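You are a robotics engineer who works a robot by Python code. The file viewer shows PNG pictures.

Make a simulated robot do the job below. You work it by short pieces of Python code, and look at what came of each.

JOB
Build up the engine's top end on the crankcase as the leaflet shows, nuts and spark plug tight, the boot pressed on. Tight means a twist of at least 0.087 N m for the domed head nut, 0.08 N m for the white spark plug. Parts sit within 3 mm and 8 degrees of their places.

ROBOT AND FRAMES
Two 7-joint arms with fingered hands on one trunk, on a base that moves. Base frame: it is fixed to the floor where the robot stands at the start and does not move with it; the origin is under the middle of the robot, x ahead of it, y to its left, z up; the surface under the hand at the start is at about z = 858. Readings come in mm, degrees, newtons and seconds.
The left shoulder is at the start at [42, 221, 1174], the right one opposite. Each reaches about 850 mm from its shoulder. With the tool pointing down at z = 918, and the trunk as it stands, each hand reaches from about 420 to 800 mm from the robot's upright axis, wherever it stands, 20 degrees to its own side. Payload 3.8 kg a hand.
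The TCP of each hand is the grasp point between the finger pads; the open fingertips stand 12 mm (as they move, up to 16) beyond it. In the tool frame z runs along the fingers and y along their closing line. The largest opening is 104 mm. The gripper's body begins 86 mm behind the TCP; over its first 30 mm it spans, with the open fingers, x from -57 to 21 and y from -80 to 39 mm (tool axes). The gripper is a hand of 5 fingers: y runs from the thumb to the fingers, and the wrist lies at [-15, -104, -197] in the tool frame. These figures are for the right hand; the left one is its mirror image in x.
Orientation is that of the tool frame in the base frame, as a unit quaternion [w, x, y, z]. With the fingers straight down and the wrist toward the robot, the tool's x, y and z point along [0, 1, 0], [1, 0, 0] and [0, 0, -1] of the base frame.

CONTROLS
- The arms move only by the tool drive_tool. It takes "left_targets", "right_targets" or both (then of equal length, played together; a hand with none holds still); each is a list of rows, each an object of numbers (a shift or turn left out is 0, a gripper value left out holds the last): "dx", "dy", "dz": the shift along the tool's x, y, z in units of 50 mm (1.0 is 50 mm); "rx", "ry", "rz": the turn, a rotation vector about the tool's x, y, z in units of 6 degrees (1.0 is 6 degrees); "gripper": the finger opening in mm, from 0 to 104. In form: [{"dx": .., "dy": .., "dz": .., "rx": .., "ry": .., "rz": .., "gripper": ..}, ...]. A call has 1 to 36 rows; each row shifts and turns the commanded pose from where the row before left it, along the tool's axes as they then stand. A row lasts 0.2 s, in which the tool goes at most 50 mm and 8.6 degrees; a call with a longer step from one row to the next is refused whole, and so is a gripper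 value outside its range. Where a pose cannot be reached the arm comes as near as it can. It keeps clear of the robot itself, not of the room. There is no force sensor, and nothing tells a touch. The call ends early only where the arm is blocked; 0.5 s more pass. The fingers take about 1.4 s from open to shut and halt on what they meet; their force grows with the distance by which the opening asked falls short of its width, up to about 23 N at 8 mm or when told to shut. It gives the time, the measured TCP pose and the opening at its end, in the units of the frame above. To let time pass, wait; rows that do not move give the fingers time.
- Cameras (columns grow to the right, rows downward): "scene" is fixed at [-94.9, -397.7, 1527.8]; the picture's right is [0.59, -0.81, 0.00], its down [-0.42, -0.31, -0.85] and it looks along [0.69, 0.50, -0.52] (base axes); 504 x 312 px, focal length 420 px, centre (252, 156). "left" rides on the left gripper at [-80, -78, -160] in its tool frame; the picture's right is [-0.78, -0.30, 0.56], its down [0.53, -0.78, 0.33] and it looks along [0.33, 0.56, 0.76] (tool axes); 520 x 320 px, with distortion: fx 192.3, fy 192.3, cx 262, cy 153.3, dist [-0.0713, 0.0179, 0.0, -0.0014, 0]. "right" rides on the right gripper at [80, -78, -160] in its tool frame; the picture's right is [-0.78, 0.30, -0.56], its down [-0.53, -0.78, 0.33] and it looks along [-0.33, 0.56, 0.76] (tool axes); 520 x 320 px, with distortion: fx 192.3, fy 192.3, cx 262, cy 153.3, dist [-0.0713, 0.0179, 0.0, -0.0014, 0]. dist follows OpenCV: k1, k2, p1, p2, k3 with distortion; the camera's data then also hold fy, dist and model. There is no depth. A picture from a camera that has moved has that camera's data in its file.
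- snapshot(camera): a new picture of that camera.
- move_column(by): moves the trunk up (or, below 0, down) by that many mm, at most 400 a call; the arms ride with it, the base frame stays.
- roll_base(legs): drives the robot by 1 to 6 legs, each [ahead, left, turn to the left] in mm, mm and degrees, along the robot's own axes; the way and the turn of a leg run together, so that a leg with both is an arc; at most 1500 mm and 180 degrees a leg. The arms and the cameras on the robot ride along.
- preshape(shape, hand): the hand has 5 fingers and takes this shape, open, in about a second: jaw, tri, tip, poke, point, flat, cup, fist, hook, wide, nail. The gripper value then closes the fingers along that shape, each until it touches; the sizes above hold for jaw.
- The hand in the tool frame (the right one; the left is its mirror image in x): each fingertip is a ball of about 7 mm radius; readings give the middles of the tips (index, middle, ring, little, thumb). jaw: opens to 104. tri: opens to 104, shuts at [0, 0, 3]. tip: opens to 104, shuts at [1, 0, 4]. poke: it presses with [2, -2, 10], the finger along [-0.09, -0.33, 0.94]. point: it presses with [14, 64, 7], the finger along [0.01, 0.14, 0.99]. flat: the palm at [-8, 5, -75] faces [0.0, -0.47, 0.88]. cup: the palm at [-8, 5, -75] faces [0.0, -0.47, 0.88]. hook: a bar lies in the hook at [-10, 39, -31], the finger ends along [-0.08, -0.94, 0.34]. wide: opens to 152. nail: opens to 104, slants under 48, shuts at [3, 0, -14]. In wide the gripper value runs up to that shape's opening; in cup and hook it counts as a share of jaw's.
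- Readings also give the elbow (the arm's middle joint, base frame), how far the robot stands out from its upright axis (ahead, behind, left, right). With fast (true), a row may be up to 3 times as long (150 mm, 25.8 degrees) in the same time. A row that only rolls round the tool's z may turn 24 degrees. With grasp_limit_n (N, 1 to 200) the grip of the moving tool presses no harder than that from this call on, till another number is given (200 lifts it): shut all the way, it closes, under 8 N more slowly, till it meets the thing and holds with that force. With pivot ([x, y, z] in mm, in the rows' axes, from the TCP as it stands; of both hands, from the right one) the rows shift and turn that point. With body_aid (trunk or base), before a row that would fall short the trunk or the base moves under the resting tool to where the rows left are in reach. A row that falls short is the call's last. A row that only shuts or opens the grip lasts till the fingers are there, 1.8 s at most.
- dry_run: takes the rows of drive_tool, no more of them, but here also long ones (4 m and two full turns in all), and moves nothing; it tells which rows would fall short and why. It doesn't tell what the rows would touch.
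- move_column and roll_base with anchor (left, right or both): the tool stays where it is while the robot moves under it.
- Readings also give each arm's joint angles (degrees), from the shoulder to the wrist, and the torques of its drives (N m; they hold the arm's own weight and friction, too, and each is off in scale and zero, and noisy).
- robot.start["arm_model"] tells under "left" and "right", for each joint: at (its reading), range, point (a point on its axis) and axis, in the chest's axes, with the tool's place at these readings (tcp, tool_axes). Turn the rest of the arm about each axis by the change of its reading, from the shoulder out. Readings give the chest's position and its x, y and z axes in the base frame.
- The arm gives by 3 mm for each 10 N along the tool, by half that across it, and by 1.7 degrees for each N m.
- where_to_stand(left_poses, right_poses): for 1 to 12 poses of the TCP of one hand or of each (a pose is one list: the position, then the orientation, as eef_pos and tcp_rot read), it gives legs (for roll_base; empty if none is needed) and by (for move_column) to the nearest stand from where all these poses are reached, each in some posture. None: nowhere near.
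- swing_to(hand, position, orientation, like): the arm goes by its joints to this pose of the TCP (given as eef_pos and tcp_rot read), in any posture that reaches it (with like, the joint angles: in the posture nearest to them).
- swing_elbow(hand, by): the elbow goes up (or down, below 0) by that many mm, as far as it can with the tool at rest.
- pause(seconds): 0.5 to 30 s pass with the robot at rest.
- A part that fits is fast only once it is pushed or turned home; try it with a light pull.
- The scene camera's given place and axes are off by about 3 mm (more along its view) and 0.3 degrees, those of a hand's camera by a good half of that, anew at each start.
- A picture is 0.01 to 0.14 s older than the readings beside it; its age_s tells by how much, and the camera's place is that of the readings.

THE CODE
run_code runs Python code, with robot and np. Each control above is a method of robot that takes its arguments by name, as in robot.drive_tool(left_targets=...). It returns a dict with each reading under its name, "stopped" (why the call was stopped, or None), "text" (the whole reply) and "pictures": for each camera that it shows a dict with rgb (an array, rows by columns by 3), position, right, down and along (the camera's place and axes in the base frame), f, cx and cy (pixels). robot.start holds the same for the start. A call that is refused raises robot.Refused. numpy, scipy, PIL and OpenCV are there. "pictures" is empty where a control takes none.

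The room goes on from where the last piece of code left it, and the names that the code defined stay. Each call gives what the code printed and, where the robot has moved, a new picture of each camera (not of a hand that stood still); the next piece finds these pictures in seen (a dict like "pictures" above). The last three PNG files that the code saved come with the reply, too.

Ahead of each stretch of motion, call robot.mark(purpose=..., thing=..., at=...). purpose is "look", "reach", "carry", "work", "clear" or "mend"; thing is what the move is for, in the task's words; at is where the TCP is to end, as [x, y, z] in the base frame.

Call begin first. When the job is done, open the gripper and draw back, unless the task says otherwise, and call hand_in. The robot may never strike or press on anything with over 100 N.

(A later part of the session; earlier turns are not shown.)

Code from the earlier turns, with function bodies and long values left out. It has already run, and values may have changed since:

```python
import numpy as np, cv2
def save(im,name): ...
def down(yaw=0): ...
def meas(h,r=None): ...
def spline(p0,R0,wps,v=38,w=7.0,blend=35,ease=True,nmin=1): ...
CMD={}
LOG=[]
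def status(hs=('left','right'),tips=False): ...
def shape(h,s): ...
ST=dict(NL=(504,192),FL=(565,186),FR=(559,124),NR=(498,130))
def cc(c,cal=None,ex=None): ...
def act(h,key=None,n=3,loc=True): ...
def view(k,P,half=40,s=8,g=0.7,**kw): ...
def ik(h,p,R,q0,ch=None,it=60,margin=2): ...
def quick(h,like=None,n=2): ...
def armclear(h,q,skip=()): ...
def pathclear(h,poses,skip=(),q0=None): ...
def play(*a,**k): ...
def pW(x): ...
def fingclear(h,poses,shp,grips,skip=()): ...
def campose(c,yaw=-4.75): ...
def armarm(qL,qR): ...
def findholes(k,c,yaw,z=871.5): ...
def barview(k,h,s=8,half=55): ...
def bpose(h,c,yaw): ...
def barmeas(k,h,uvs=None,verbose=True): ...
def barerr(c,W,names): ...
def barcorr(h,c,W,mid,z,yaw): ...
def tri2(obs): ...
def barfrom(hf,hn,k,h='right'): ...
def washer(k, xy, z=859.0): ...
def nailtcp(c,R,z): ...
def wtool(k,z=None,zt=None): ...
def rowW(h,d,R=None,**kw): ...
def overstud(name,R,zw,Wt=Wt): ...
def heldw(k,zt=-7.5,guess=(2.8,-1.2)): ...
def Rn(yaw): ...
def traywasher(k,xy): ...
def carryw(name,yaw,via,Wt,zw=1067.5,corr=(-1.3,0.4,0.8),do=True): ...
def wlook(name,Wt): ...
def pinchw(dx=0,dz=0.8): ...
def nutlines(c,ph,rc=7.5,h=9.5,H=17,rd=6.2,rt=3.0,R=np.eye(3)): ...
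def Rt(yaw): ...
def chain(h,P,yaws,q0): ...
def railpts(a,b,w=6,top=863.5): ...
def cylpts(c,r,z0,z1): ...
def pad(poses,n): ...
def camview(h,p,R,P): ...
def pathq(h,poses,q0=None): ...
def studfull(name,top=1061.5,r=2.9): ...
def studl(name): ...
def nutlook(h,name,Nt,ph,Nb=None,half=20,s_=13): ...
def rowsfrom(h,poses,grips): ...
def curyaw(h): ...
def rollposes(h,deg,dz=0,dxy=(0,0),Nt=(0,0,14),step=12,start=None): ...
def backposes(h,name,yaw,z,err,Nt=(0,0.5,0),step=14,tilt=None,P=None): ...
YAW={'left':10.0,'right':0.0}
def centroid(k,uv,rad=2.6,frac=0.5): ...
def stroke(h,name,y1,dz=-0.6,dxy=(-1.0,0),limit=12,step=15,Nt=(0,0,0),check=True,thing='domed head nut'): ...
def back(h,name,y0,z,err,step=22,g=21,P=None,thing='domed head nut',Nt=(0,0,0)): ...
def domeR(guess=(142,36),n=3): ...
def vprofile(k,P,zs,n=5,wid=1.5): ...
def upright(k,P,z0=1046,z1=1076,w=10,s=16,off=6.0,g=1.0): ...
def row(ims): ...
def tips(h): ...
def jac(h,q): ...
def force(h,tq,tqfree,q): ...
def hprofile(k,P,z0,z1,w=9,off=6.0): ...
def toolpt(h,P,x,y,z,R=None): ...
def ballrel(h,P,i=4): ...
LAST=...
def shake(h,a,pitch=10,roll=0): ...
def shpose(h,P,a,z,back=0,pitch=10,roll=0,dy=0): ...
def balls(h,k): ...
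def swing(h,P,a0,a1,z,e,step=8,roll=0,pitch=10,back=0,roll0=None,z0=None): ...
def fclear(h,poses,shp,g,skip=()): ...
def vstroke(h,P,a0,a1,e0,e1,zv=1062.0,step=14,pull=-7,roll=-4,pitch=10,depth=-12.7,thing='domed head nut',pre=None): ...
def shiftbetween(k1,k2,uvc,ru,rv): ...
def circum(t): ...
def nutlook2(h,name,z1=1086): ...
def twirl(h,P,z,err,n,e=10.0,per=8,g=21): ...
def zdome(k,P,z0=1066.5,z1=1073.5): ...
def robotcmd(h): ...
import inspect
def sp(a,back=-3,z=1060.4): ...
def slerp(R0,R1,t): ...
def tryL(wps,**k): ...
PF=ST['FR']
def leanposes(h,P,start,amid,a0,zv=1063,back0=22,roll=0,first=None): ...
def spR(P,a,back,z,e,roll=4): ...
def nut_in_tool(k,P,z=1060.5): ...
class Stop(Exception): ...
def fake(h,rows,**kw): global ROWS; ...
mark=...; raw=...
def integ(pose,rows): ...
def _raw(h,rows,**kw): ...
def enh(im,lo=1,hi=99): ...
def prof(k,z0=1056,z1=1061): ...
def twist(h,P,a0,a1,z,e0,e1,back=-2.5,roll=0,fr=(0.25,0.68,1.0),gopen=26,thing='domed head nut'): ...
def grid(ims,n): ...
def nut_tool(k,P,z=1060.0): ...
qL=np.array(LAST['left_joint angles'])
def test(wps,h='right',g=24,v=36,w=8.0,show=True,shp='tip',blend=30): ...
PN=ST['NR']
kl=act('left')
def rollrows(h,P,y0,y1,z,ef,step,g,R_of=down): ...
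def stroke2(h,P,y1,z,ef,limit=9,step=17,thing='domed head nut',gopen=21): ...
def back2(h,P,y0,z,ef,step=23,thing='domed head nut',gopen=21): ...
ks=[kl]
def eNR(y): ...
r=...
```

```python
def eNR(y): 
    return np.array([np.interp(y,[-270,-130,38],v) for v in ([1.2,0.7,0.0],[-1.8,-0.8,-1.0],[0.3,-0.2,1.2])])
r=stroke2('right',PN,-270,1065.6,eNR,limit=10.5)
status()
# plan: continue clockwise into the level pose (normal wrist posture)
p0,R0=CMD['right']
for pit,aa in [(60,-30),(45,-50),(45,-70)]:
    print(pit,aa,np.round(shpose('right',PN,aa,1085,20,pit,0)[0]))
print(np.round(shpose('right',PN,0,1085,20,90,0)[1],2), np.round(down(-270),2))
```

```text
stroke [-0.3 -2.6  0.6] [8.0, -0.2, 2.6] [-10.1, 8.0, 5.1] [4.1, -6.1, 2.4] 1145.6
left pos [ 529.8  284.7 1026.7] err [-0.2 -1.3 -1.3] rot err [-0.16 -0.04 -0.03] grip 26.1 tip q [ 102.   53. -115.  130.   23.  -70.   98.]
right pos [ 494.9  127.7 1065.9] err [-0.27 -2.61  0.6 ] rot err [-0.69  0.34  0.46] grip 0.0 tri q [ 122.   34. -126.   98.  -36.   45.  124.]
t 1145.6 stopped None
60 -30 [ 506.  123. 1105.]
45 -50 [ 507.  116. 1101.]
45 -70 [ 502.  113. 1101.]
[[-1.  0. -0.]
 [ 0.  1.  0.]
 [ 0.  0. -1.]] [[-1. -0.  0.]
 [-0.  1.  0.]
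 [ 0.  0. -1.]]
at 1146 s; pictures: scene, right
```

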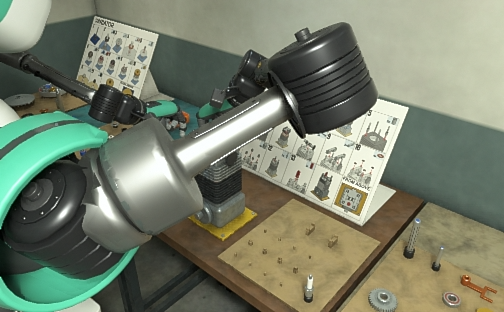

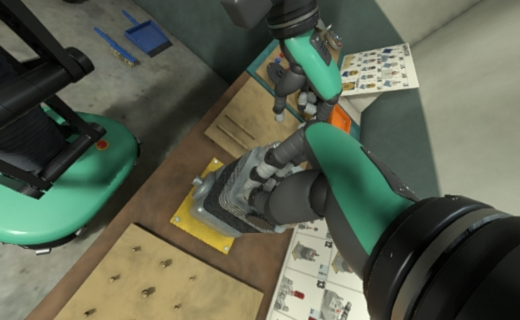

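```python
p0,R0=CMD['right']
for name,wps in {
 'A':[(p0+np.array([0,0,16.]),R0),shpose('right',PN,-20,1082,14,70,0),shpose('right',PN,-55,1080,25,35,0),shpose('right',PN,-75,1066,26,10,0)],
 'B':[(p0+np.array([0,0,16.]),R0),shpose('right',PN,-10,1082,14,65,0),shpose('right',PN,-45,1084,25,25,0),shpose('right',PN,-75,1066,26,10,0)],
 'C':[(p0+np.array([0,0,16.]),R0),shpose('right',PN,-30,1082,14,70,0),shpose('right',PN,-75,1066,26,10,0)],
 }.items():
    wps=wps+[shpose('right',PN,-75,1060,0,10,0),shpose('right',PN,-100,1060,0,10,0),shpose('right',PN,-130,1060,0,10,0)]
    print(name); poses,qs=test(wps,v=22,w=8.4,blend=6,show=False)
    for q in qs[::3]+[qs[-1]]: print('     ',np.round(q))
```

```text
A
23 every row is in reach
      [ 122.   34. -125.   98.  -35.   45.  125.]
      [ 122.   34. -126.   91.  -26.   50.  138.]
      [ 118.   40. -126.   91.  -16.   47.  147.]
      [ 113.   48. -127.   95.   -7.   40.  155.]
      [  97.   59. -117.  102.    9.   30.  146.]
      [  76.   62. -101.  109.   27.   18.  127.]
      [  5.  45. -28. 127.  24. -20. 101.]
      [-14.  11. -23. 134. -15. -34. 101.]
      [-15.   7. -23. 134. -21. -34. 102.]
B
24 every row is in reach
      [ 122.   34. -125.   98.  -35.   45.  125.]
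      [ 116.   30. -123.   82.  -22.   61.  131.]
      [ 110.   33. -122.   76.  -11.   64.  139.]
      [ 105.   40. -121.   78.   -1.   60.  147.]
      [  99.   53. -119.   93.   10.   42.  147.]
      [  84.   61. -108.  106.   25.   24.  132.]
      [ 18.  55. -40. 122.  40. -10.  95.]
      [-10.  18. -21. 133.  -2. -32.  98.]
      [-16.   4. -22. 134. -19. -33.  98.]
C
23 every row is in reach
      [ 122.   34. -125.   98.  -35.   45.  125.]
      [ 125.   35. -128.   97.  -29.   43.  141.]
      [ 122.   41. -129.   97.  -20.   40.  151.]
      [ 110.   52. -124.   99.   -8.   35.  149.]
      [  93.   60. -114.  103.    9.   29.  143.]
      [  76.   62. -100.  109.   26.   18.  128.]
      [  6.  46. -29. 127.  23. -19. 103.]
      [-13.  12. -23. 134. -16. -34. 103.]
      [-15.   7. -24. 134. -21. -34. 103.]
at 1146 s; pictures: scene
```

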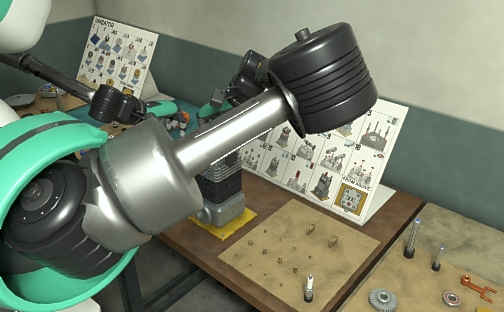

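```python
up=shpose('right',PN,-25,1080,14,70,0)
pA=[(p0,R0)]+spline(p0,R0,[(p0+np.array([0,0,15.]),R0),up],v=16,w=7.5,blend=6)
print(len(pA),np.round(up[0]),fclear('right',[up],'tip',104))
mark('reach','domed head nut',up[0])
r=play({'right':pA},{'right':[22]*len(pA)})
shape('right','tip')
kl=act('left')
save(row([upright(k,PN,1048,1078,s=18,g=0.7) for k in (ks[-1],kl)]+[upright('R572',ST['NL'],1048,1078,s=18,g=0.7)]),'a.png')
c=cc(kl)['position']; print('dir',np.degrees(np.arctan2(c[1]-PN[1],c[0]-PN[0])))
```

```text
8 [ 502.  126. 1096.] [(21.5, 'sNL', [1.0, 59.0, 4.0])]
right pos [ 502.   124.1 1096.3] err [ 0.26 -1.91  0.04] rot err [-0.78  0.33  0.29] grip 23.2 tri q [ 124.   35. -129.   93.  -25.   47.  146.]
t 1148.2 stopped None
right pos [ 501.9  124.1 1096.3] err [ 0.16 -1.91  0.04] rot err [-0.8   0.22  0.29] grip 99.2 tip q [ 124.   35. -129.   93.  -25.   47.  146.]
   tips [[2.1, 56.8, 3.0], [-9.8, -3.0, -44.0], [-24.7, -7.0, -54.3], [-36.1, -8.8, -61.8], [0.0, -58.4, 1.6]]
t 1149.1 stopped None
L650 n 40 ex [ 0.96  0.85  0.33  0.03 -0.07  0.05] sd [0.16 0.16 0.39] med 0.12
   L650 tool [ 530.96  286.05 1027.43] - cmd [ 0.96  0.05 -0.57] rot [0.13 0.11 0.09]
dir 140.37570404126038
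at 1149 s; pictures: scene, right, a.png
```

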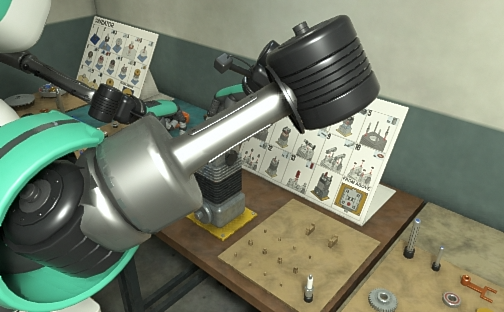

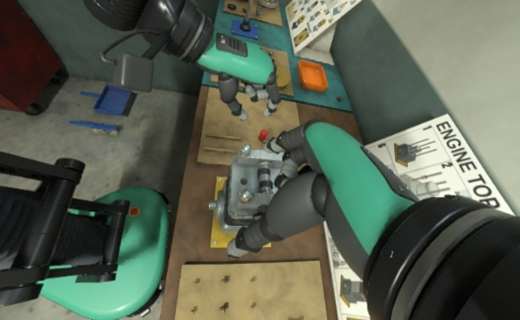

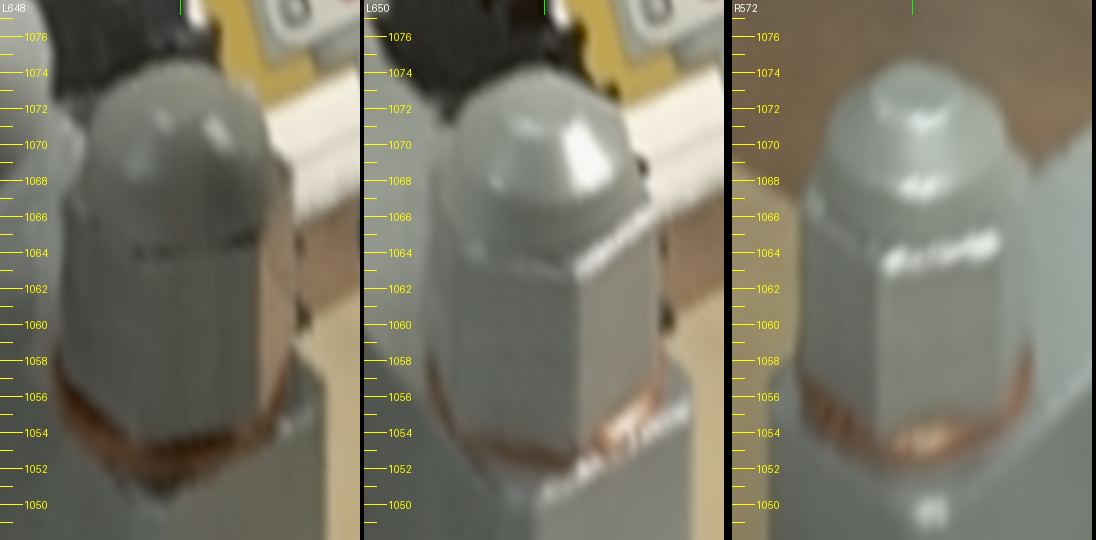

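```python
prev=None
for L in LOG:
    if 1027<L['time_s']<1068:
        print(L['time_s'],np.round(L['right_joint angles']),L['right_gripper_width'],L['right_elbow'])
def family(P,alist,q0,h='right'):
    q=np.array(q0,float)
    for a in alist:
        p,R=shpose(h,P,a,1060,0,10,0)
        q,e=ik(h,p,R,q)
        print(a,np.round(q),round(float(e),2),armclear(h,q)[:1],fclear(h,[(p,R)],'tip',8,skip=('sFR','sNR')),armarm(qL,q))
print('NR low'); family(PN,range(-70,-190,-12),[30,50,-40,115,60,20,90])
print('NR high'); family(PN,range(-105,-190,-12),[80,60,-105,125,20,-30,135])
print('FR'); family(PF,range(-90,-20,10),[60,60,-80,105,25,5,125])
```

```text
1028.1 [  95.   36. -126.   72. -156.  -55.  -34.] 24.2 [317.1, -211.4, 1254.4]
1032.0 [  14.   35.  -30.  118. -154.   27.  -80.] 0.0 [142.0, -214.1, 1024.5]
1033.7 [  14.   36.  -29.  118. -154.   27.  -80.] 27.9 [135.8, -217.6, 1025.5]
1035.9 [  38.   18.  -18.   72.  -78.   78. -168.] 23.0 [252.9, -141.4, 1046.0]
1036.4 [  37.   18.  -18.   74.  -79.   77. -167.] 22.4 [247.7, -141.0, 1043.6]
1039.1 [   6.   15.  -14.  116. -138.   38. -116.] 0.0 [110.1, -125.2, 975.4]
1044.5 [   5.   16.  -13.  118. -137.   38. -116.] 19.1 [106.0, -135.1, 977.9]
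1049.7 [   7.   15.  -13.  118. -139.   42. -114.] 30.8 [116.5, -128.4, 976.6]
1051.0 [  20.   25.  -16.   98.  -88.   48. -155.] 19.7 [173.1, -174.6, 1008.3]
1053.6 [   3.   14.  -13.  118. -142.   35. -116.] 26.9 [98.3, -126.1, 975.5]
1054.9 [  23.   27.  -18.   94.  -82.   51. -159.] 20.2 [184.1, -184.3, 1017.0]
1058.0 [  11.   29.  -19.  112. -119.   30. -124.] 24.2 [130.0, -191.9, 1003.3]
1059.9 [   3.   19.  -14.  119. -142.   33. -112.] 3.0 [100.0, -146.6, 978.5]
1061.1 [   3.   18.  -15.  118. -143.   33. -112.] 24.7 [101.0, -139.1, 977.8]
1062.3 [  24.   30.  -21.   95.  -80.   47. -158.] 17.9 [186.8, -196.1, 1024.9]
1065.8 [  78.   54. -108.  124.  -27.  -56. -168.] 2.6 [255.2, -278.5, 1197.0]
1066.9 [  78.   54. -108.  124.  -27.  -56. -168.] 26.3 [252.8, -279.5, 1202.0]
NR low
-70 [ 73.  59. -95. 102.   4.  28. 148.] 0.0 [(51.3, 'body', 'camshaft')] [(-4.2, 'camshaft', [-10.0, 25.0, -36.0])] 110
-82 [ 61.  64. -84. 112.  13.  12. 137.] 0.0 [(59.5, 'body', 'camshaft')] [(2.2, 'barR', [0.0, -12.0, 3.0])] 110
-94 [ 30.  61. -53. 121.  17.  -5. 124.] 0.0 [(68.9, 'body', 'camshaft')] [(2.0, 'camshaft', [1.0, 27.0, -14.0])] 109
-106 [  8.  50. -34. 128.   4. -20. 124.] 0.0 [(72.4, 'body', 'camshaft')] [(1.7, 'camshaft', [1.0, 23.0, -10.0])] 108
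-118 [ -2.  35. -29. 133. -11. -32. 123.] 0.0 [(76.4, 'body', 'camshaft')] [(1.1, 'camshaft', [1.0, 19.0, -5.0])] 107
-130 [ -8.  21. -30. 134. -30. -41. 123.] 0.0 [(76.4, 'body', 'head')] [(1.5, 'camshaft', [1.0, 19.0, -5.0])] 99
-142 [-13.   7. -33. 132. -50. -46. 126.] 0.0 [(76.1, 'body', 'head')] [(1.3, 'barR', [0.0, -12.0, 3.0])] 81
-154 [-15.  -3. -37. 127. -70. -51. 134.] 0.0 [(76.6, 'body', 'head')] [(1.6, 'barR', [0.0, -12.0, 3.0])] 59
-166 [-14. -12. -41. 120. -87. -60. 142.] 0.0 [(78.0, 'body', 'head')] [(2.2, 'barR', [0.0, -12.0, 3.0])] 34
-178 [-11. -19. -42. 110. -98. -71. 149.] 0.0 [(80.1, 'body', 'head')] [(2.3, 'barR', [0.0, -12.0, 3.0])] 15
NR high
-105 [ 27.  61. -55. 128. -22. -21. 161.] 0.0 [(72.1, 'body', 'camshaft')] [(1.7, 'camshaft', [1.0, 23.0, -10.0])] 108
-117 [ 22.  56. -54. 132. -28. -39. 160.] 0.0 [(76.0, 'body', 'camshaft')] [(1.1, 'camshaft', [1.0, 19.0, -5.0])] 107
-129 [ 19.  47. -56. 134. -34. -56. 158.] 0.0 [(76.4, 'body', 'head')] [(1.3, 'camshaft', [1.0, 19.0, -5.0])] 101
-141 [ 18.  37. -58. 132. -43. -71. 155.] 0.0 [(76.1, 'body', 'head')] [(1.3, 'barR', [0.0, -12.0, 3.0])] 83
-153 [ 17.  26. -61. 128. -52. -84. 153.] 0.0 [(76.6, 'body', 'head')] [(1.5, 'barR', [0.0, -12.0, 3.0])] 61
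-165 [ 18.  16. -62. 120. -61. -95. 152.] 0.0 [(77.9, 'body', 'head')] [(2.2, 'barR', [0.0, -12.0, 3.0])] 36
-177 [  20.    6.  -62.  111.  -68. -105.  153.] 0.0 [(79.9, 'body', 'head')] [(2.2, 'barR', [0.0, -12.0, 3.0])] 16
-189 [  13.   -8.  -54.  101.  -83. -104.  152.] 0.0 [(76.5, 'body', 'head')] [(2.5, 'barR', [0.0, -12.0, 3.0])] 4
FR
-90 [ 60.  58. -81. 105.  26.   7. 126.] 0.0 [(70.4, 'body', 'camshaft')] [(0.1, 'camshaft', [0.0, -21.0, -12.0])] 115
-80 [  78.   55. -100.   96.   21.   22.  137.] 0.0 [(73.4, 'body', 'camshaft')] [(-0.3, 'camshaft', [0.0, -18.0, -7.0])] 115
-70 [  84.   49. -108.   86.   16.   37.  144.] 0.0 [(76.8, 'body', 'camshaft')] [(-0.6, 'camshaft', [0.0, -18.0, -7.0])] 115
-60 [  86.   42. -110.   74.   13.   51.  148.] 0.0 [(76.3, 'body', 'head')] [(0.4, 'camshaft', [0.0, -18.0, -7.0])] 115
-50 [  86.   33. -112.   59.   10.   66.  150.] 0.0 [(75.9, 'body', 'head')] [(1.2, 'barR', [0.0, -12.0, 3.0])] 114
-40 [  83.   22. -112.   40.    9.   83.  152.] 0.0 [(76.2, 'body', 'head')] [(1.5, 'barR', [0.0, -12.0, 3.0])] 113
-30 [  79.   10. -104.   18.   -1.   99.  154.] 0.05 [(71.7, 'body', 'head')] [(2.1, 'barR', [0.0, -12.0, 3.0])] 111
at 1149 s; pictures: none, as the robot has not moved
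```

```python
a0=-113
wps=[shpose('right',PN,-55,1082,24,42,0),shpose('right',PN,-88,1072,28,18,2),shpose('right',PN,a0,1064,20,10,4)]
pB,qs=test(wps,v=22,w=8.4,blend=8)
gB=[max(26,99-15*(i+1)) for i in range(len(pB))]
print([ (round(fclear('right',[p_],'tip',g+15)[0][0]),fclear('right',[p_],'tip',g+15)[0][1]) for p_,g in zip(pB,gB)])
print(pathclear('right',pB)[0],[armarm(qL,q) for q in qs[::2]])
rows=rowsfrom('right',pB+[shpose('right',PN,a,1061,-10,10,4) for a in np.linspace(a0,-162,8)],gB+[26]*8)
print(robot.dry_run(right_targets=rows)['text'][:300])
```

```text
15 every row is in reach
      [ 123.   36. -129.   94.  -24.   45.  147.]
      [ 120.   47. -130.   99.  -13.   37.  158.]
      [ 108.   64. -124.  115.   -2.   13.  158.]
      [ 36.  69. -61. 131. -13. -22. 161.]
      [ 28.  65. -57. 135. -22. -34. 167.]
[(25, 'sNL'), (33, 'sNL'), (36, 'sFR'), (36, 'sFR'), (36, 'sNR'), (35, 'camshaft'), (34, 'sFR'), (31, 'camshaft'), (27, 'camshaft'), (22, 'camshaft'), (18, 'camshaft'), (15, 'camshaft'), (11, 'camshaft'), (8, 'camshaft'), (7, 'camshaft')]
(92.2, 'body', 'camshaft', 7, 0.0) [94, 100, 105, 109, 112, 113, 111, 109]
every row is in reach
right fingertips at the last pose, as now bent (base frame): [[523.0, 77.0, 1058.0], [459.0, 119.0, 1058.0], [445.0, 119.0, 1046.0], [435.0, 119.0, 1037.0], [487.0, 185.0, 1063.0]]
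at 1149 s; pictures: scene
```

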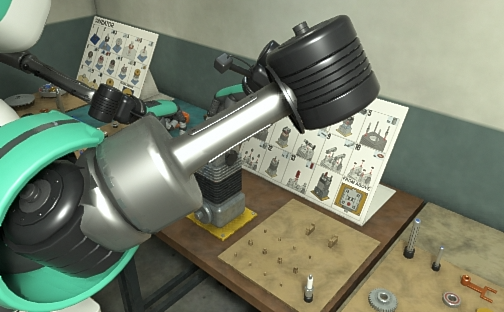

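```python
wps=[shpose('right',PN,-55,1083,24,42,0),shpose('right',PN,-88,1075,28,18,2),shpose('right',PN,a0,1067,20,10,4)]
pB=spline(*CMD['right'],wps,v=22,w=8.4,blend=8)
gB=[max(26,99-15*(i+1)) for i in range(len(pB))]
mark('reach','domed head nut',pB[-1][0])
r=play({'right':pB},{'right':gB},grasp_limit_n=200)
kr=act('right'); kl=act('left')
print(LAST['right_elbow'],nut_tool(kr,PN))
save(row([view(kl,np.array([*PN[:2],1060.]),half=45,s=4),view(kr,np.array([*PN[:2],1060.]),half=50,s=6)]),'a.png')
```

```text
right pos [ 487.3  104.8 1071.8] err [-0.11 -2.59  0.75] rot err [-0.58  0.23  0.53] grip 25.2 tip q [ 22.  63. -51. 135. -18. -33. 160.]
t 1152.7 stopped None
R651 n 86 ex [-0.79  0.16 -0.66 -0.08 -0.05  0.05] sd [0.15 0.31 0.31] med 0.09
   R651 tool [ 486.51  104.96 1071.14] - cmd [-0.9  -2.43  0.09] rot [-0.49  0.24  0.44]
L652 n 47 ex [ 0.91  0.82  0.15  0.04 -0.09  0.06] sd [0.15 0.16 0.39] med 0.11
   L652 tool [ 530.81  285.92 1027.25] - cmd [ 0.81 -0.08 -0.75] rot [0.14 0.1  0.09]
[133.9, -310.4, 1123.3] [-6.3  0.5 27.1]
at 1153 s; pictures: scene, right, a.png
```

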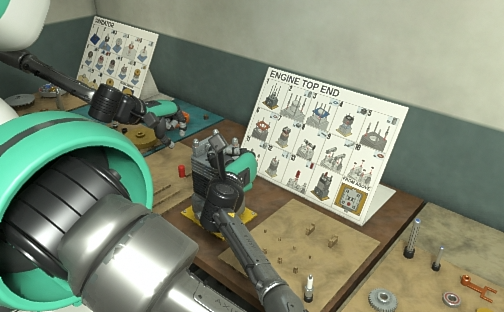

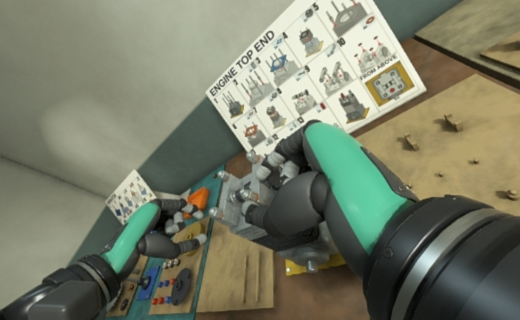

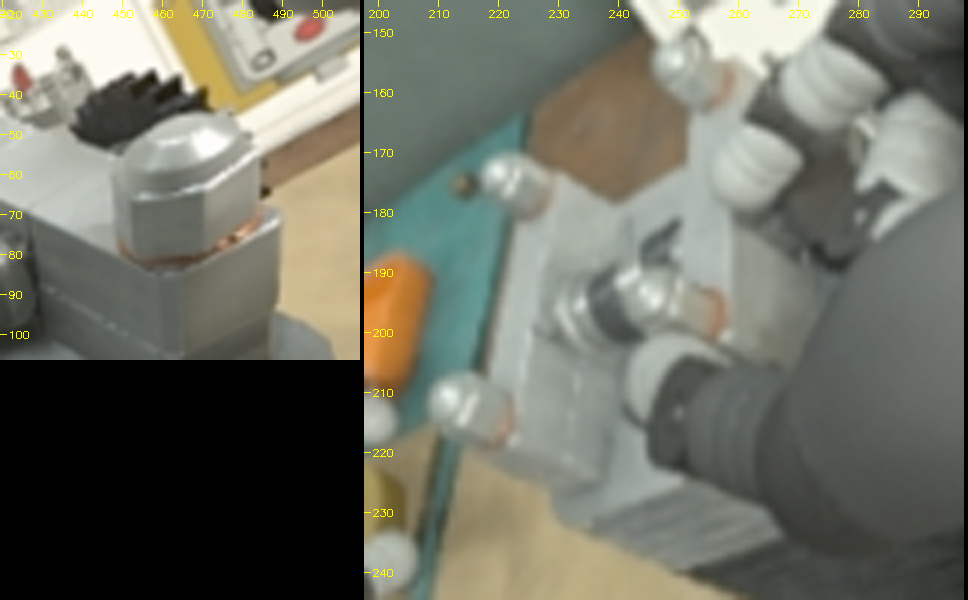

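```python
e0=np.array([-1.0,-2.5,0.4])
poses=[spR(PN,a0,12,1065,e0,3),spR(PN,a0,1,1062.8,e0,2),spR(PN,a0,-8,1061.8,e0,1),spR(PN,a0,-12.7,1061.4,e0,1)]
mark('reach','domed head nut',poses[-1][0]+e0)
r=play({'right':poses},{'right':[24,22,20,19]})
kr=act('right'); kl=act('left')
print(nut_tool(kr,PN),LAST['right_fingertips'][0],LAST['right_fingertips'][4])
save(row([view(kl,np.array([*PN[:2],1060.]),half=45,s=4),view(kr,np.array([*PN[:2],1060.]),half=35,s=8)]),'a.png')
```

```text
right pos [ 499.4  139.  1059.4] err [-1.59 -0.53  0.03] rot err [-0.54  0.38  0.26] grip 19.4 tip q [ 20.  52. -50. 130. -19. -33. 151.]
t 1153.9 stopped None
R653 n 82 ex [ 0.46 -0.95 -0.63 -0.1  -0.11  0.1 ] sd [0.14 0.28 0.33] med 0.09
   R653 tool [ 499.86  138.05 1058.77] - cmd [-1.13 -1.48 -0.6 ] rot [-0.4   0.33  0.3 ]
L654 n 44 ex [ 0.94  1.02  0.31  0.01 -0.06  0.03] sd [0.15 0.17 0.39] med 0.10
   L654 tool [ 530.94  286.22 1027.41] - cmd [ 0.94  0.22 -0.59] rot [0.12 0.11 0.07]
[ -0.6   0.5 -10.2] [0.7, 16.4, 3.8] [0.1, -17.7, 3.4]
at 1154 s; pictures: scene, right, a.png
```

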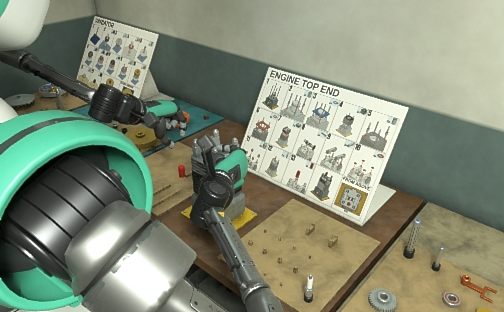

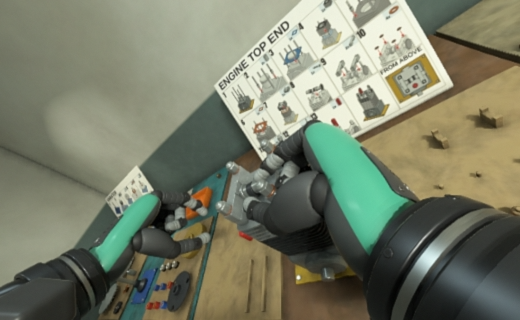

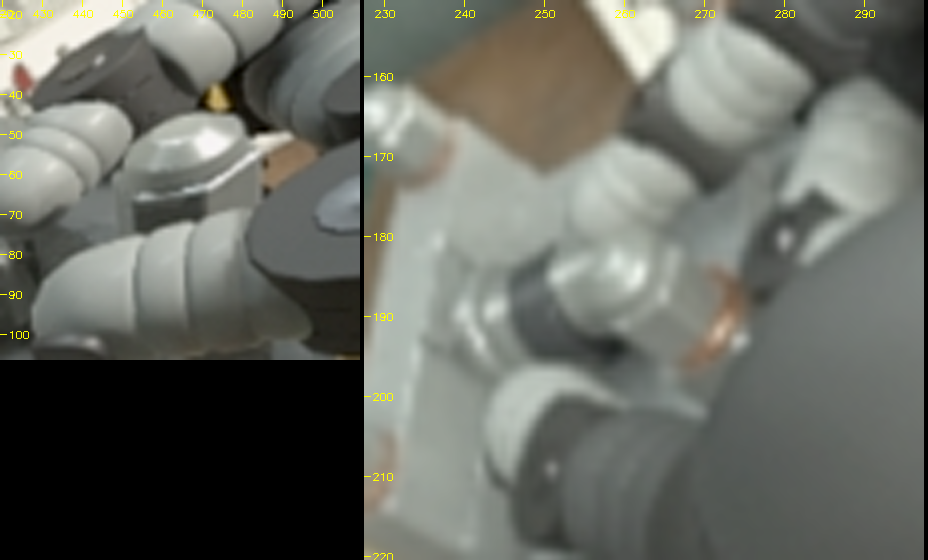

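```python
def vstroke2(h,P,a0,span,z,e0,e1,limit=13,pull=1.0,roll=1,thing='domed head nut',dry=False):
    seq=[(0.02,-12.2,0),(0.06,-8,0),(0.2,pull-4,0),(0.45,pull-0.5,0),(0.72,pull,0),(0.94,pull,0),(1.0,pull-2,26)]
    poses=[];gs=[]
    for f,b,g in seq:
        p,R=shpose(h,P,a0-span*f,z,b,10,roll); poses.append((p-(e0+(e1-e0)*f),R)); gs.append(g)
    rows=rowsfrom(h,poses,gs)+[{'gripper':26.}]
    d=robot.dry_run(**{h+'_targets':rows}); assert d['text'].startswith('every'),d['text'][:300]
    mark('work',thing,poses[-1][0]+e1)
    t0=LAST['time_s']
    r=raw(h,rows,fast=True,grasp_limit_n=limit)
    print('took',round(LAST['time_s']-t0,1))
    return r
klb=kl
r=vstroke2('right',PN,-113,50,1061.0,np.array([-1.1,-1.5,-0.5]),np.array([-1.0,-1.5,0.]))
status(); tips('right')
kl=act('left'); kr=act('right')
print(nut_tool(kr,PN))
save(row([upright(k,PN,1048,1078,s=18,g=0.7) for k in ('L650',klb,kl)]),'a.png')
```

```text
took 2.1
left pos [ 530.   285.  1027.1] err [ 0.  -1.  -0.9] rot err [-0.16 -0.04 -0.03] grip 26.1 tip q [ 102.   53. -115.  130.   22.  -70.   98.]
right pos [ 496.7  129.  1061.1] err [ 1.49 -0.35 -0.3 ] rot err [-0.48  0.28  0.6 ] grip 11.3 tip q [ 10.  12. -55. 122. -64. -86. 148.]
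t 1156.0 stopped None
L655 n 48 ex [ 1.03  1.09  0.19  0.02 -0.08  0.03] sd [0.15 0.16 0.39] med 0.11
   L655 tool [ 531.03  286.09 1027.29] - cmd [ 1.03  0.09 -0.71] rot [0.11 0.1  0.06]
R656 n 80 ex [-1.1  -0.29  0.86  0.07 -0.04 -0.03] sd [0.21 0.31 0.37] med 0.09
   R656 tool [ 495.6   128.71 1061.96] - cmd [ 0.39 -0.64  0.56] rot [-0.41  0.2   0.63]
[-1.8  0.4  1. ]
at 1156 s; pictures: scene, right, a.png
```

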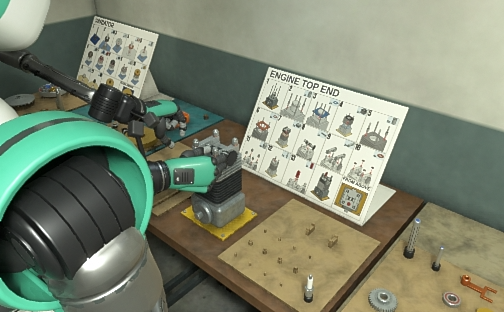

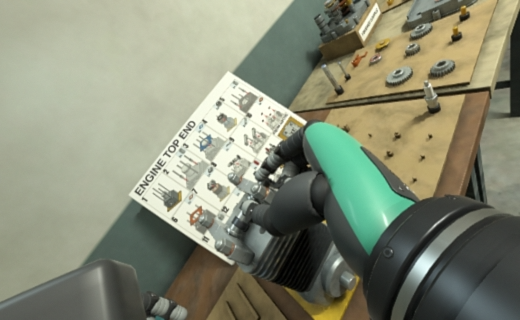

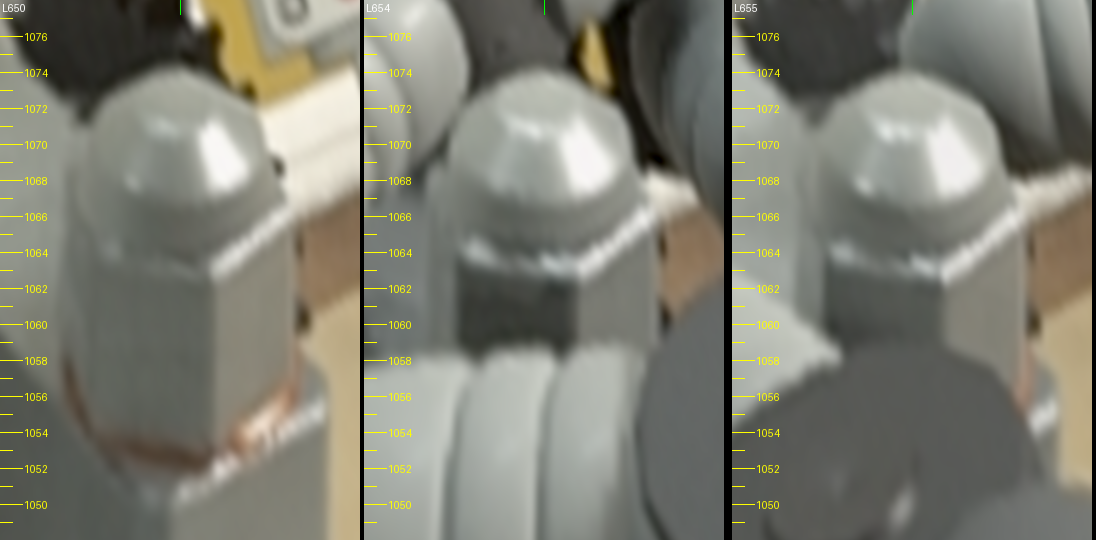

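```python
import cv2
def shift(kA,kB,P,z0,z1,s0,s1,S=20,off=6.0):
    A=np.asarray(upright(kA,P,1044,1080,w=14,s=S,off=off)).astype(np.float32)[:,:,:3].mean(2)
    B=np.asarray(upright(kB,P,1044,1080,w=14,s=S,off=off)).astype(np.float32)[:,:,:3].mean(2)
    r0,r1=int((1080-z1)*S),int((1080-z0)*S); c0,c1=int((s0+14)*S),int((s1+14)*S)
    f=lambda X:cv2.GaussianBlur(X,(0,0),3)-cv2.GaussianBlur(X,(0,0),25)
    A,B=f(A),f(B); m=14
    res=cv2.matchTemplate(B[r0-m:r1+m,c0-m:c1+m],A[r0:r1,c0:c1],cv2.TM_CCOEFF_NORMED)
    i,j=np.unravel_index(res.argmax(),res.shape)
    return round((j-m)/S,2),round(-(i-m)/S,2),round(float(res.max()),2)
for a_,b_ in [('L650','L652'),('L650','L654'),('L650',kl),('L654',kl)]:
    print(a_,b_,'dome',shift(a_,b_,PN,1066,1073,-4,4.5),'edge',shift(a_,b_,PN,1061,1066,0,6),'FR',shift(a_,b_,PF,1061,1072,-5,5),'NL',shift(a_,b_,ST['NL'],1061,1072,-5,5))
tips('right'); print(LAST['right_fingertips'])
save(row([view(kl,np.array([*PN[:2],1060.]),half=45,s=5),view(kr,np.array([*PN[:2],1060.]),half=35,s=8)]),'a.png')
```

```text
L650 L652 dome (np.float64(0.15), np.float64(-0.15), 0.91) edge (np.float64(0.25), np.float64(0.05), 0.89) FR (np.float64(0.05), np.float64(-0.1), 0.92) NL (np.float64(0.1), np.float64(-0.15), 0.99)
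L650 L654 dome (np.float64(0.05), np.float64(-0.05), 0.84) edge (np.float64(0.15), np.float64(0.1), 0.88) FR (np.float64(-0.1), np.float64(0.0), 0.94) NL (np.float64(-0.15), np.float64(-0.05), 0.99)
L650 L655 dome (np.float64(0.0), np.float64(-0.1), 0.82) edge (np.float64(-0.05), np.float64(-0.1), 0.89) FR (np.float64(-0.15), np.float64(-0.1), 0.93) NL (np.float64(-0.1), np.float64(-0.15), 0.99)
L654 L655 dome (np.float64(-0.05), np.float64(-0.1), 0.97) edge (np.float64(-0.05), np.float64(-0.1), 0.98) FR (np.float64(-0.05), np.float64(-0.1), 0.99) NL (np.float64(0.0), np.float64(-0.1), 0.99)
[[0.6, 15.2, 5.0], [-8.3, -2.8, -49.6], [-25.0, -7.1, -57.7], [-35.7, -7.3, -62.4], [0.1, -17.7, 3.4]]
at 1156 s; pictures: a.png
```

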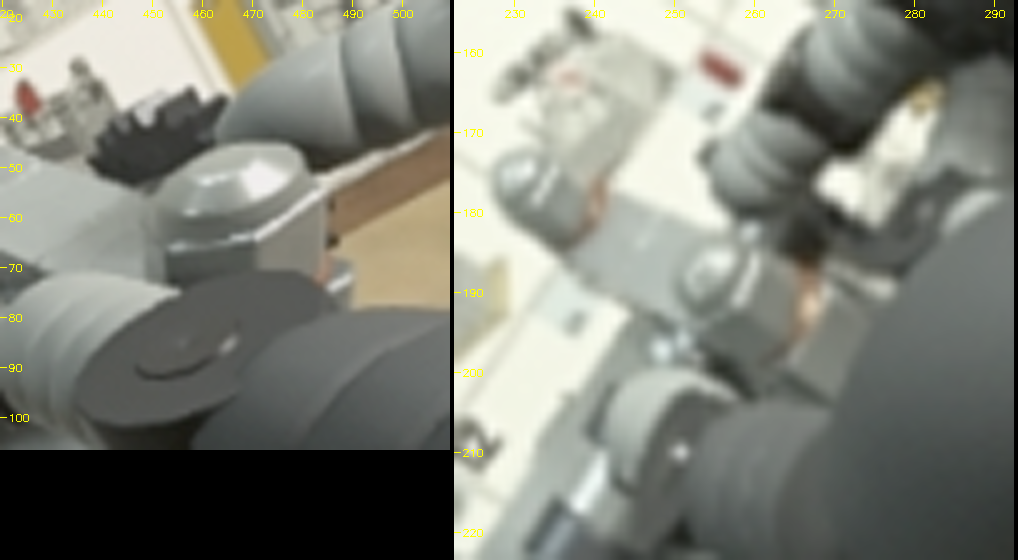

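```python
eH=np.array([-0.3,-1.0,0.3])
poses=[spR(PN,-158,-1.5,1060.4,np.array([0.2,-0.7,0.5]),0),spR(PN,-149,-1.0,1060.0,eH,0),spR(PN,-144,-1.0,1060.0,eH,0)]
mark('reach','domed head nut',poses[-1][0]+eH)
r=raw('right',rowsfrom('right',poses,[22,19,18]),fast=True)
kl=act('left'); kr=act('right')
print(nut_tool(kr,PN),LAST['right_fingertips'][0],LAST['right_fingertips'][4],LAST['right_joint angles'])
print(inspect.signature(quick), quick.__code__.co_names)
save(row([view(kl,np.array([*PN[:2],1060.]),half=45,s=5),view(kr,np.array([*PN[:2],1060.]),half=35,s=8)]),'a.png')
```

```text
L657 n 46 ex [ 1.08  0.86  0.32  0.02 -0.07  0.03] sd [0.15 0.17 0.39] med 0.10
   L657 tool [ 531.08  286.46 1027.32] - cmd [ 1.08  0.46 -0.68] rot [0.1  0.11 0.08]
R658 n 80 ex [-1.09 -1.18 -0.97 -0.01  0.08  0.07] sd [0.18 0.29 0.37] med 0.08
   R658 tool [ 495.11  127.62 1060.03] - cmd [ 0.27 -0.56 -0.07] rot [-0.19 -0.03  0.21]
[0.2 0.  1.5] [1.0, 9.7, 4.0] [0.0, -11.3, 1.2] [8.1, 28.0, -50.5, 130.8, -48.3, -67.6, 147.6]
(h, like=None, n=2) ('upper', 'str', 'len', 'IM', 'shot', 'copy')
at 1157 s; pictures: scene, right, a.png
```

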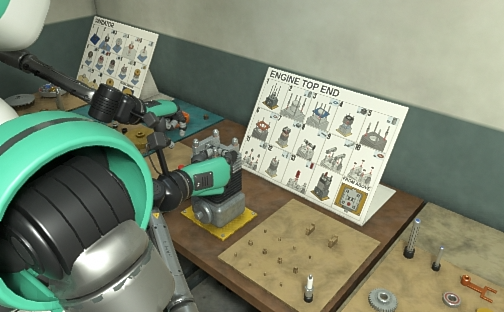

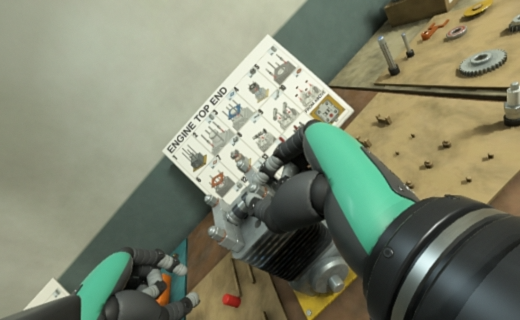

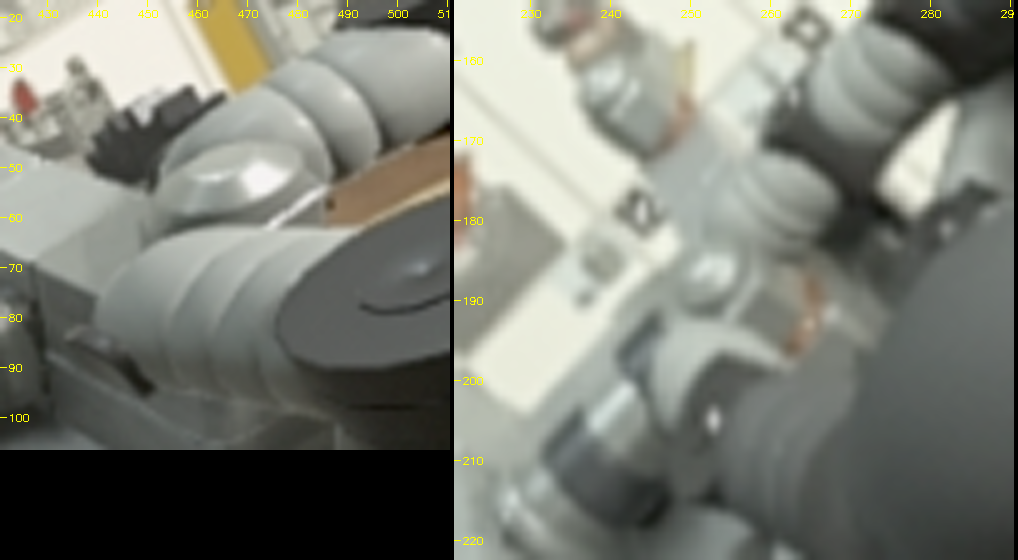

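```python
status(); print(LAST['right_fingertips'])
c=cc(kr); print(c['tips'])
save(row([upright(k,PN,1056,1078,s=18,g=0.7) for k in ('L654','L655',kl)]),'a.png')
s_=robot.snapshot(camera='right'); print({k:s_[k] for k in s_ if 'right_f' in k or 'right_g' in k or k=='time_s'})
```

```text
left pos [ 530.   285.6 1027. ] err [ 0.  -0.4 -1. ] rot err [-0.16 -0.04 -0.03] grip 26.1 tip q [ 102.   53. -115.  130.   22.  -70.   98.]
right pos [ 496.2  128.8 1061. ] err [1.36 0.62 0.9 ] rot err [-0.39  0.2   0.09] grip 16.9 tip q [  8.  28. -50. 131. -48. -68. 148.]
t 1157.2 stopped None
[[1.0, 9.7, 4.0], [-7.6, -3.1, -50.5], [-25.0, -7.1, -57.7], [-36.4, -7.7, -63.9], [0.0, -11.3, 1.2]]
[[  1.    9.7   4. ]
 [ -7.6  -3.1 -50.5]
 [-25.   -7.1 -57.7]
 [-36.4  -7.7 -63.9]
 [  0.  -11.3   1.2]]
{}
at 1157 s; pictures: a.png
```

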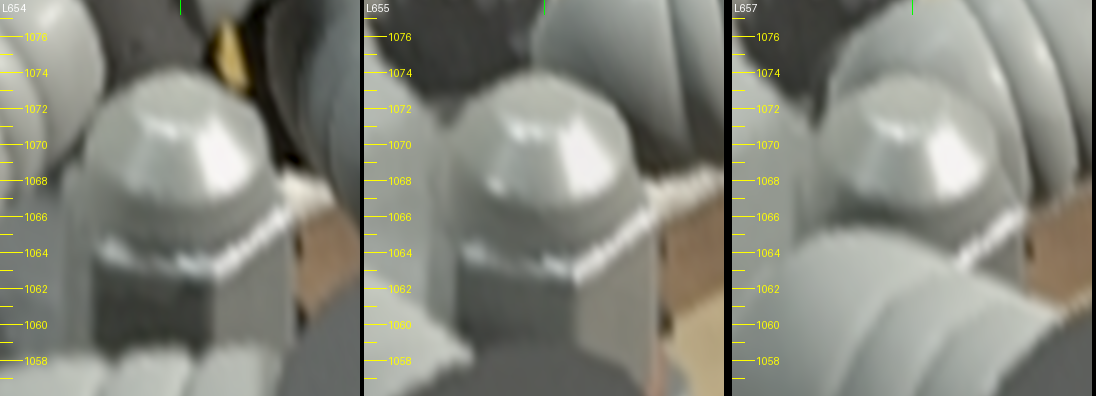

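```python
eH=np.array([0.3,-0.6,0.])
def rep(tag):
    f=LAST['right_fingertips']; print(tag,'t',LAST['time_s'],'idx',f[0],'th',f[4],'w',LAST['right_gripper_width'],'err',np.round(meas('right')[0]-CMD['right'][0],1),'tq',LAST['right_joint torques'][4:])
rep('before'); klb=kl; snaps=[]
poses=[spR(PN,a,-1.0,1060.0,eH,0) for a in (-146,-153,-161)]
mark('work','domed head nut',poses[-1][0]+eH)
r=raw('right',rowsfrom('right',poses,[0,0,0]),fast=True,grasp_limit_n=200)
rep('d18'); snaps.append(quick('left',like=klb,n=1))
if not r['stopped'] and np.linalg.norm(meas('right')[0]-CMD['right'][0]-np.array([1.4,0.6,0.9]))<5:
    poses=[spR(PN,a,-1.0,1060.0,eH,0) for a in (-168,-174)]
    r=raw('right',rowsfrom('right',poses,[0,0]),fast=True)
    rep('d31'); snaps.append(quick('left',like=klb,n=1))
r=raw('right',[{'gripper':26.},{'gripper':26.}],fast=True)
rep('open')
kl=act('left'); kr=act('right'); print(nut_tool(kr,PN))
save(row([upright(k,PN,1054,1078,s=16,g=0.7) for k in ['L655']+snaps+[kl]]),'a.png')
```

```text
before t 1157.2 idx [1.0, 9.7, 4.0] th [0.0, -11.3, 1.2] w 16.9 err [1.4 0.6 0.9] tq [-1.09, 0.61, -0.07]
d18 t 1158.3 idx [1.0, 9.7, 4.0] th [-0.3, -10.7, 1.9] w 11.3 err [-0.9  1.  -0.7] tq [-1.39, -0.15, -0.06]
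d31 t 1159.2 idx [1.0, 9.7, 4.0] th [-0.3, -10.7, 1.9] w 10.8 err [-0.9 -0.6  0. ] tq [-1.29, 0.14, -0.03]
open t 1160.9 idx [-0.8, 19.9, 4.1] th [-0.5, -20.9, 2.2] w 26.9 err [-0.6 -2.5  0.4] tq [-1.11, 0.43, -0.06]
L661 n 48 ex [ 0.91  0.89  0.1   0.04 -0.04 -0.02] sd [0.14 0.15 0.38] med 0.10
   L661 tool [ 530.91  286.19 1027.2 ] - cmd [ 0.91  0.19 -0.8 ] rot [0.11 0.06 0.08]
R662 n 61 ex [ 0.63  0.76 -0.87 -0.01  0.01  0.03] sd [0.23 0.32 0.42] med 0.11
   R662 tool [ 493.83  127.16 1059.93] - cmd [ 0.01 -1.71 -0.47] rot [-0.45 -0.06  0.37]
[ 0.5 -1.1  2.6]
at 1161 s; pictures: scene, right, a.png
```

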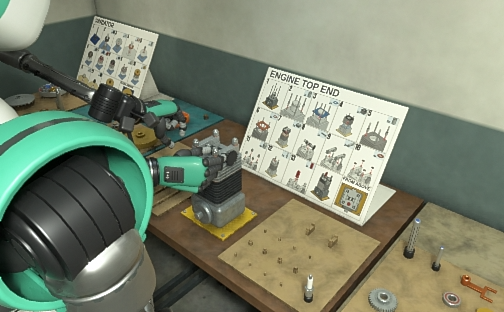

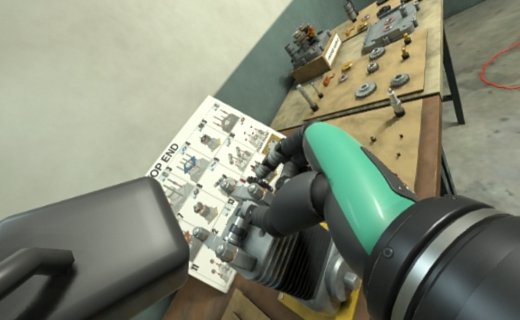

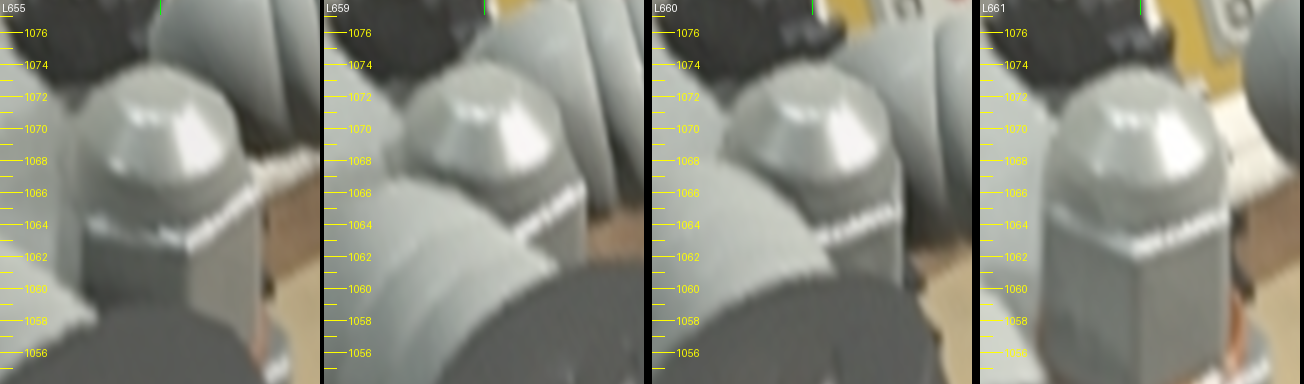

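```python
eA=np.array([0.1,-1.3,-0.3]); eB_=np.array([-1.0,-1.3,-0.3])
fr=np.array([0.08,0.25,0.45,0.65,0.83,0.95,1.0])
poses=[spR(PN,-174+73*f,-1.2,1060.2,eA+(eB_-eA)*f,0) for f in fr]
rows=rowsfrom('right',poses,[26,26,26,24,22,19,19])
print(robot.dry_run(right_targets=rows)['text'][:40], fclear('right',poses[-1:],'tip',19,skip=('sNR',)))
mark('reach','domed head nut',poses[-1][0]+eB_)
r=raw('right',rows,fast=True)
rep('ready'); print(LAST['right_joint angles'])
kl=act('left'); kr=act('right')
print(nut_tool(kr,PN))
save(row([upright(k,PN,1054,1078,s=16,g=0.7) for k in ['L661',kl]]),'a.png')
save(row([view(kl,np.array([*PN[:2],1060.]),half=45,s=5),view(kr,np.array([*PN[:2],1060.]),half=35,s=8)]),'b.png')
```

```text
every row is in reach
right fingertips a [(2.4, 'camshaft', [1.0, 27.0, -10.0])]
ready t 1163.1 idx [0.8, 13.7, 3.5] th [-0.2, -14.3, 2.4] w 17.4 err [-1.5 -1.3 -0.3] tq [-0.4, 0.25, -0.05]
[24.6, 59.5, -49.8, 125.1, -7.2, -13.9, 145.5]
L663 n 46 ex [ 0.99  1.12  0.1   0.09 -0.05 -0.05] sd [0.15 0.17 0.39] med 0.11
   L663 tool [ 530.99  286.22 1027.3 ] - cmd [ 0.99  0.22 -0.7 ] rot [0.09 0.07 0.03]
R664 n 81 ex [ 0.94 -0.79 -0.92  0.01 -0.08  0.12] sd [0.13 0.28 0.3 ] med 0.09
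   R664 tool [ 496.44  125.71 1059.68] - cmd [-0.54 -2.07 -1.18] rot [-0.26  0.31  0.47]
[ 0.8 -0.6  2.6]
at 1163 s; pictures: scene, right, a.png, b.png
```

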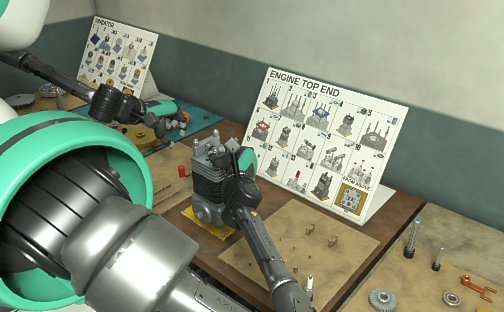

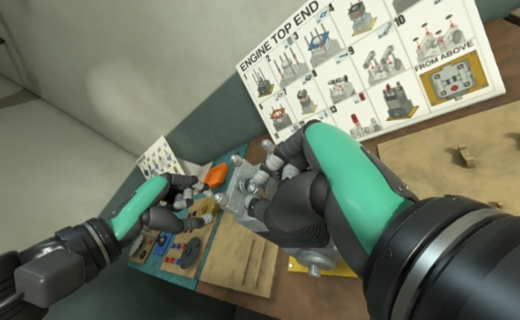

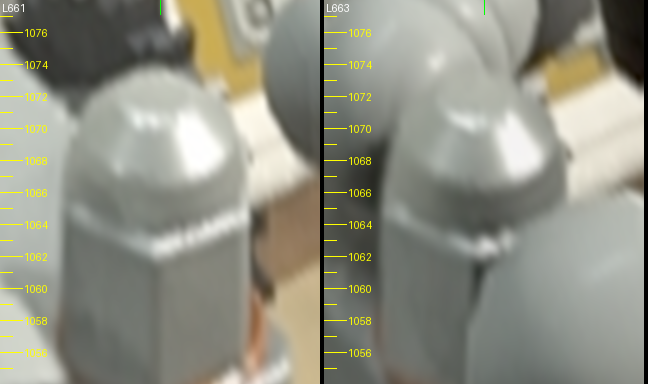

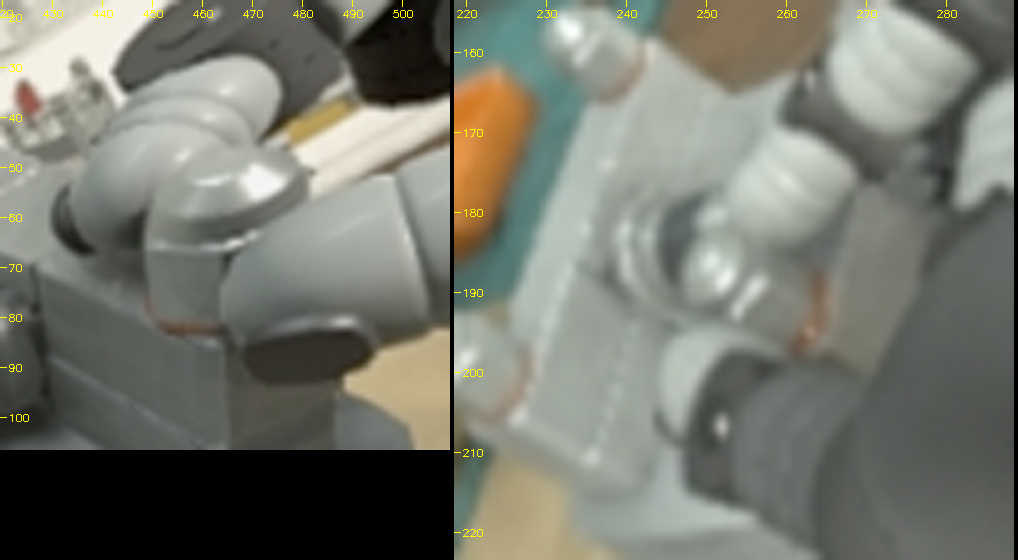

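```python
def stage_twist(P,alist,eH,back=-1.6,z=1060.0,thing='domed head nut',h='right',gopen=26,tol=5):
    global klb
    klb=kl; snaps=[]; base=meas(h)[0]-CMD[h][0]
    first=True
    for st in alist:
        poses=[spR(P,a,back,z,eH,0) for a in st]
        if first: mark('work',thing,poses[-1][0]+eH)
        r=raw(h,rowsfrom(h,poses,[0]*len(poses)),fast=True,grasp_limit_n=200); first=False
        rep('a%d'%st[-1]); snaps.append(quick('left',like=klb,n=1))
        if r['stopped'] or np.linalg.norm(meas(h)[0]-CMD[h][0]-base)>tol: print('break'); break
    r=raw(h,[{'gripper':float(gopen)},{'gripper':float(gopen)}],fast=True)
    rep('open')
    return snaps
snaps=stage_twist(PN,[(-102,-108,-116),(-122,-127)],np.array([-0.6,-1.9,-1.0]))
kl=act('left'); kr=act('right'); print(nut_tool(kr,PN))
save(row([upright(k,PN,1054,1078,s=16,g=0.7) for k in ['L661']+snaps+[kl]]),'a.png')
```

```text
a-116 t 1164.2 idx [0.6, 9.1, 4.8] th [-0.5, -11.8, 1.5] w 8.9 err [0.2 0.1 0.2] tq [-0.86, 0.57, -0.09]
a-127 t 1165.1 idx [0.6, 7.7, 4.0] th [-0.1, -10.7, 1.8] w 5.8 err [ 1.5  2.4 -0.2] tq [-1.27, -0.1, -0.09]
open t 1166.8 idx [0.0, 20.2, 4.3] th [-0.5, -21.1, 2.7] w 28.4 err [-1.2 -1.1  0.7] tq [-0.91, 0.49, -0.08]
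L667 n 47 ex [ 0.17  0.26  0.54  0.08 -0.03 -0.01] sd [0.17 0.18 0.4 ] med 0.11
   L667 tool [ 530.77  286.06 1027.34] - cmd [ 0.77  0.06 -0.66] rot [0.12 0.08 0.09]
R668 n 84 ex [ 0.36 -0.16 -1.22 -0.04 -0.1   0.03] sd [0.15 0.28 0.34] med 0.08
   R668 tool [ 495.16  127.84 1060.78] - cmd [-0.8  -1.23 -0.52] rot [-0.23  0.25  0.37]
[-0.5  0.6  1.4]
at 1167 s; pictures: scene, right, a.png
```

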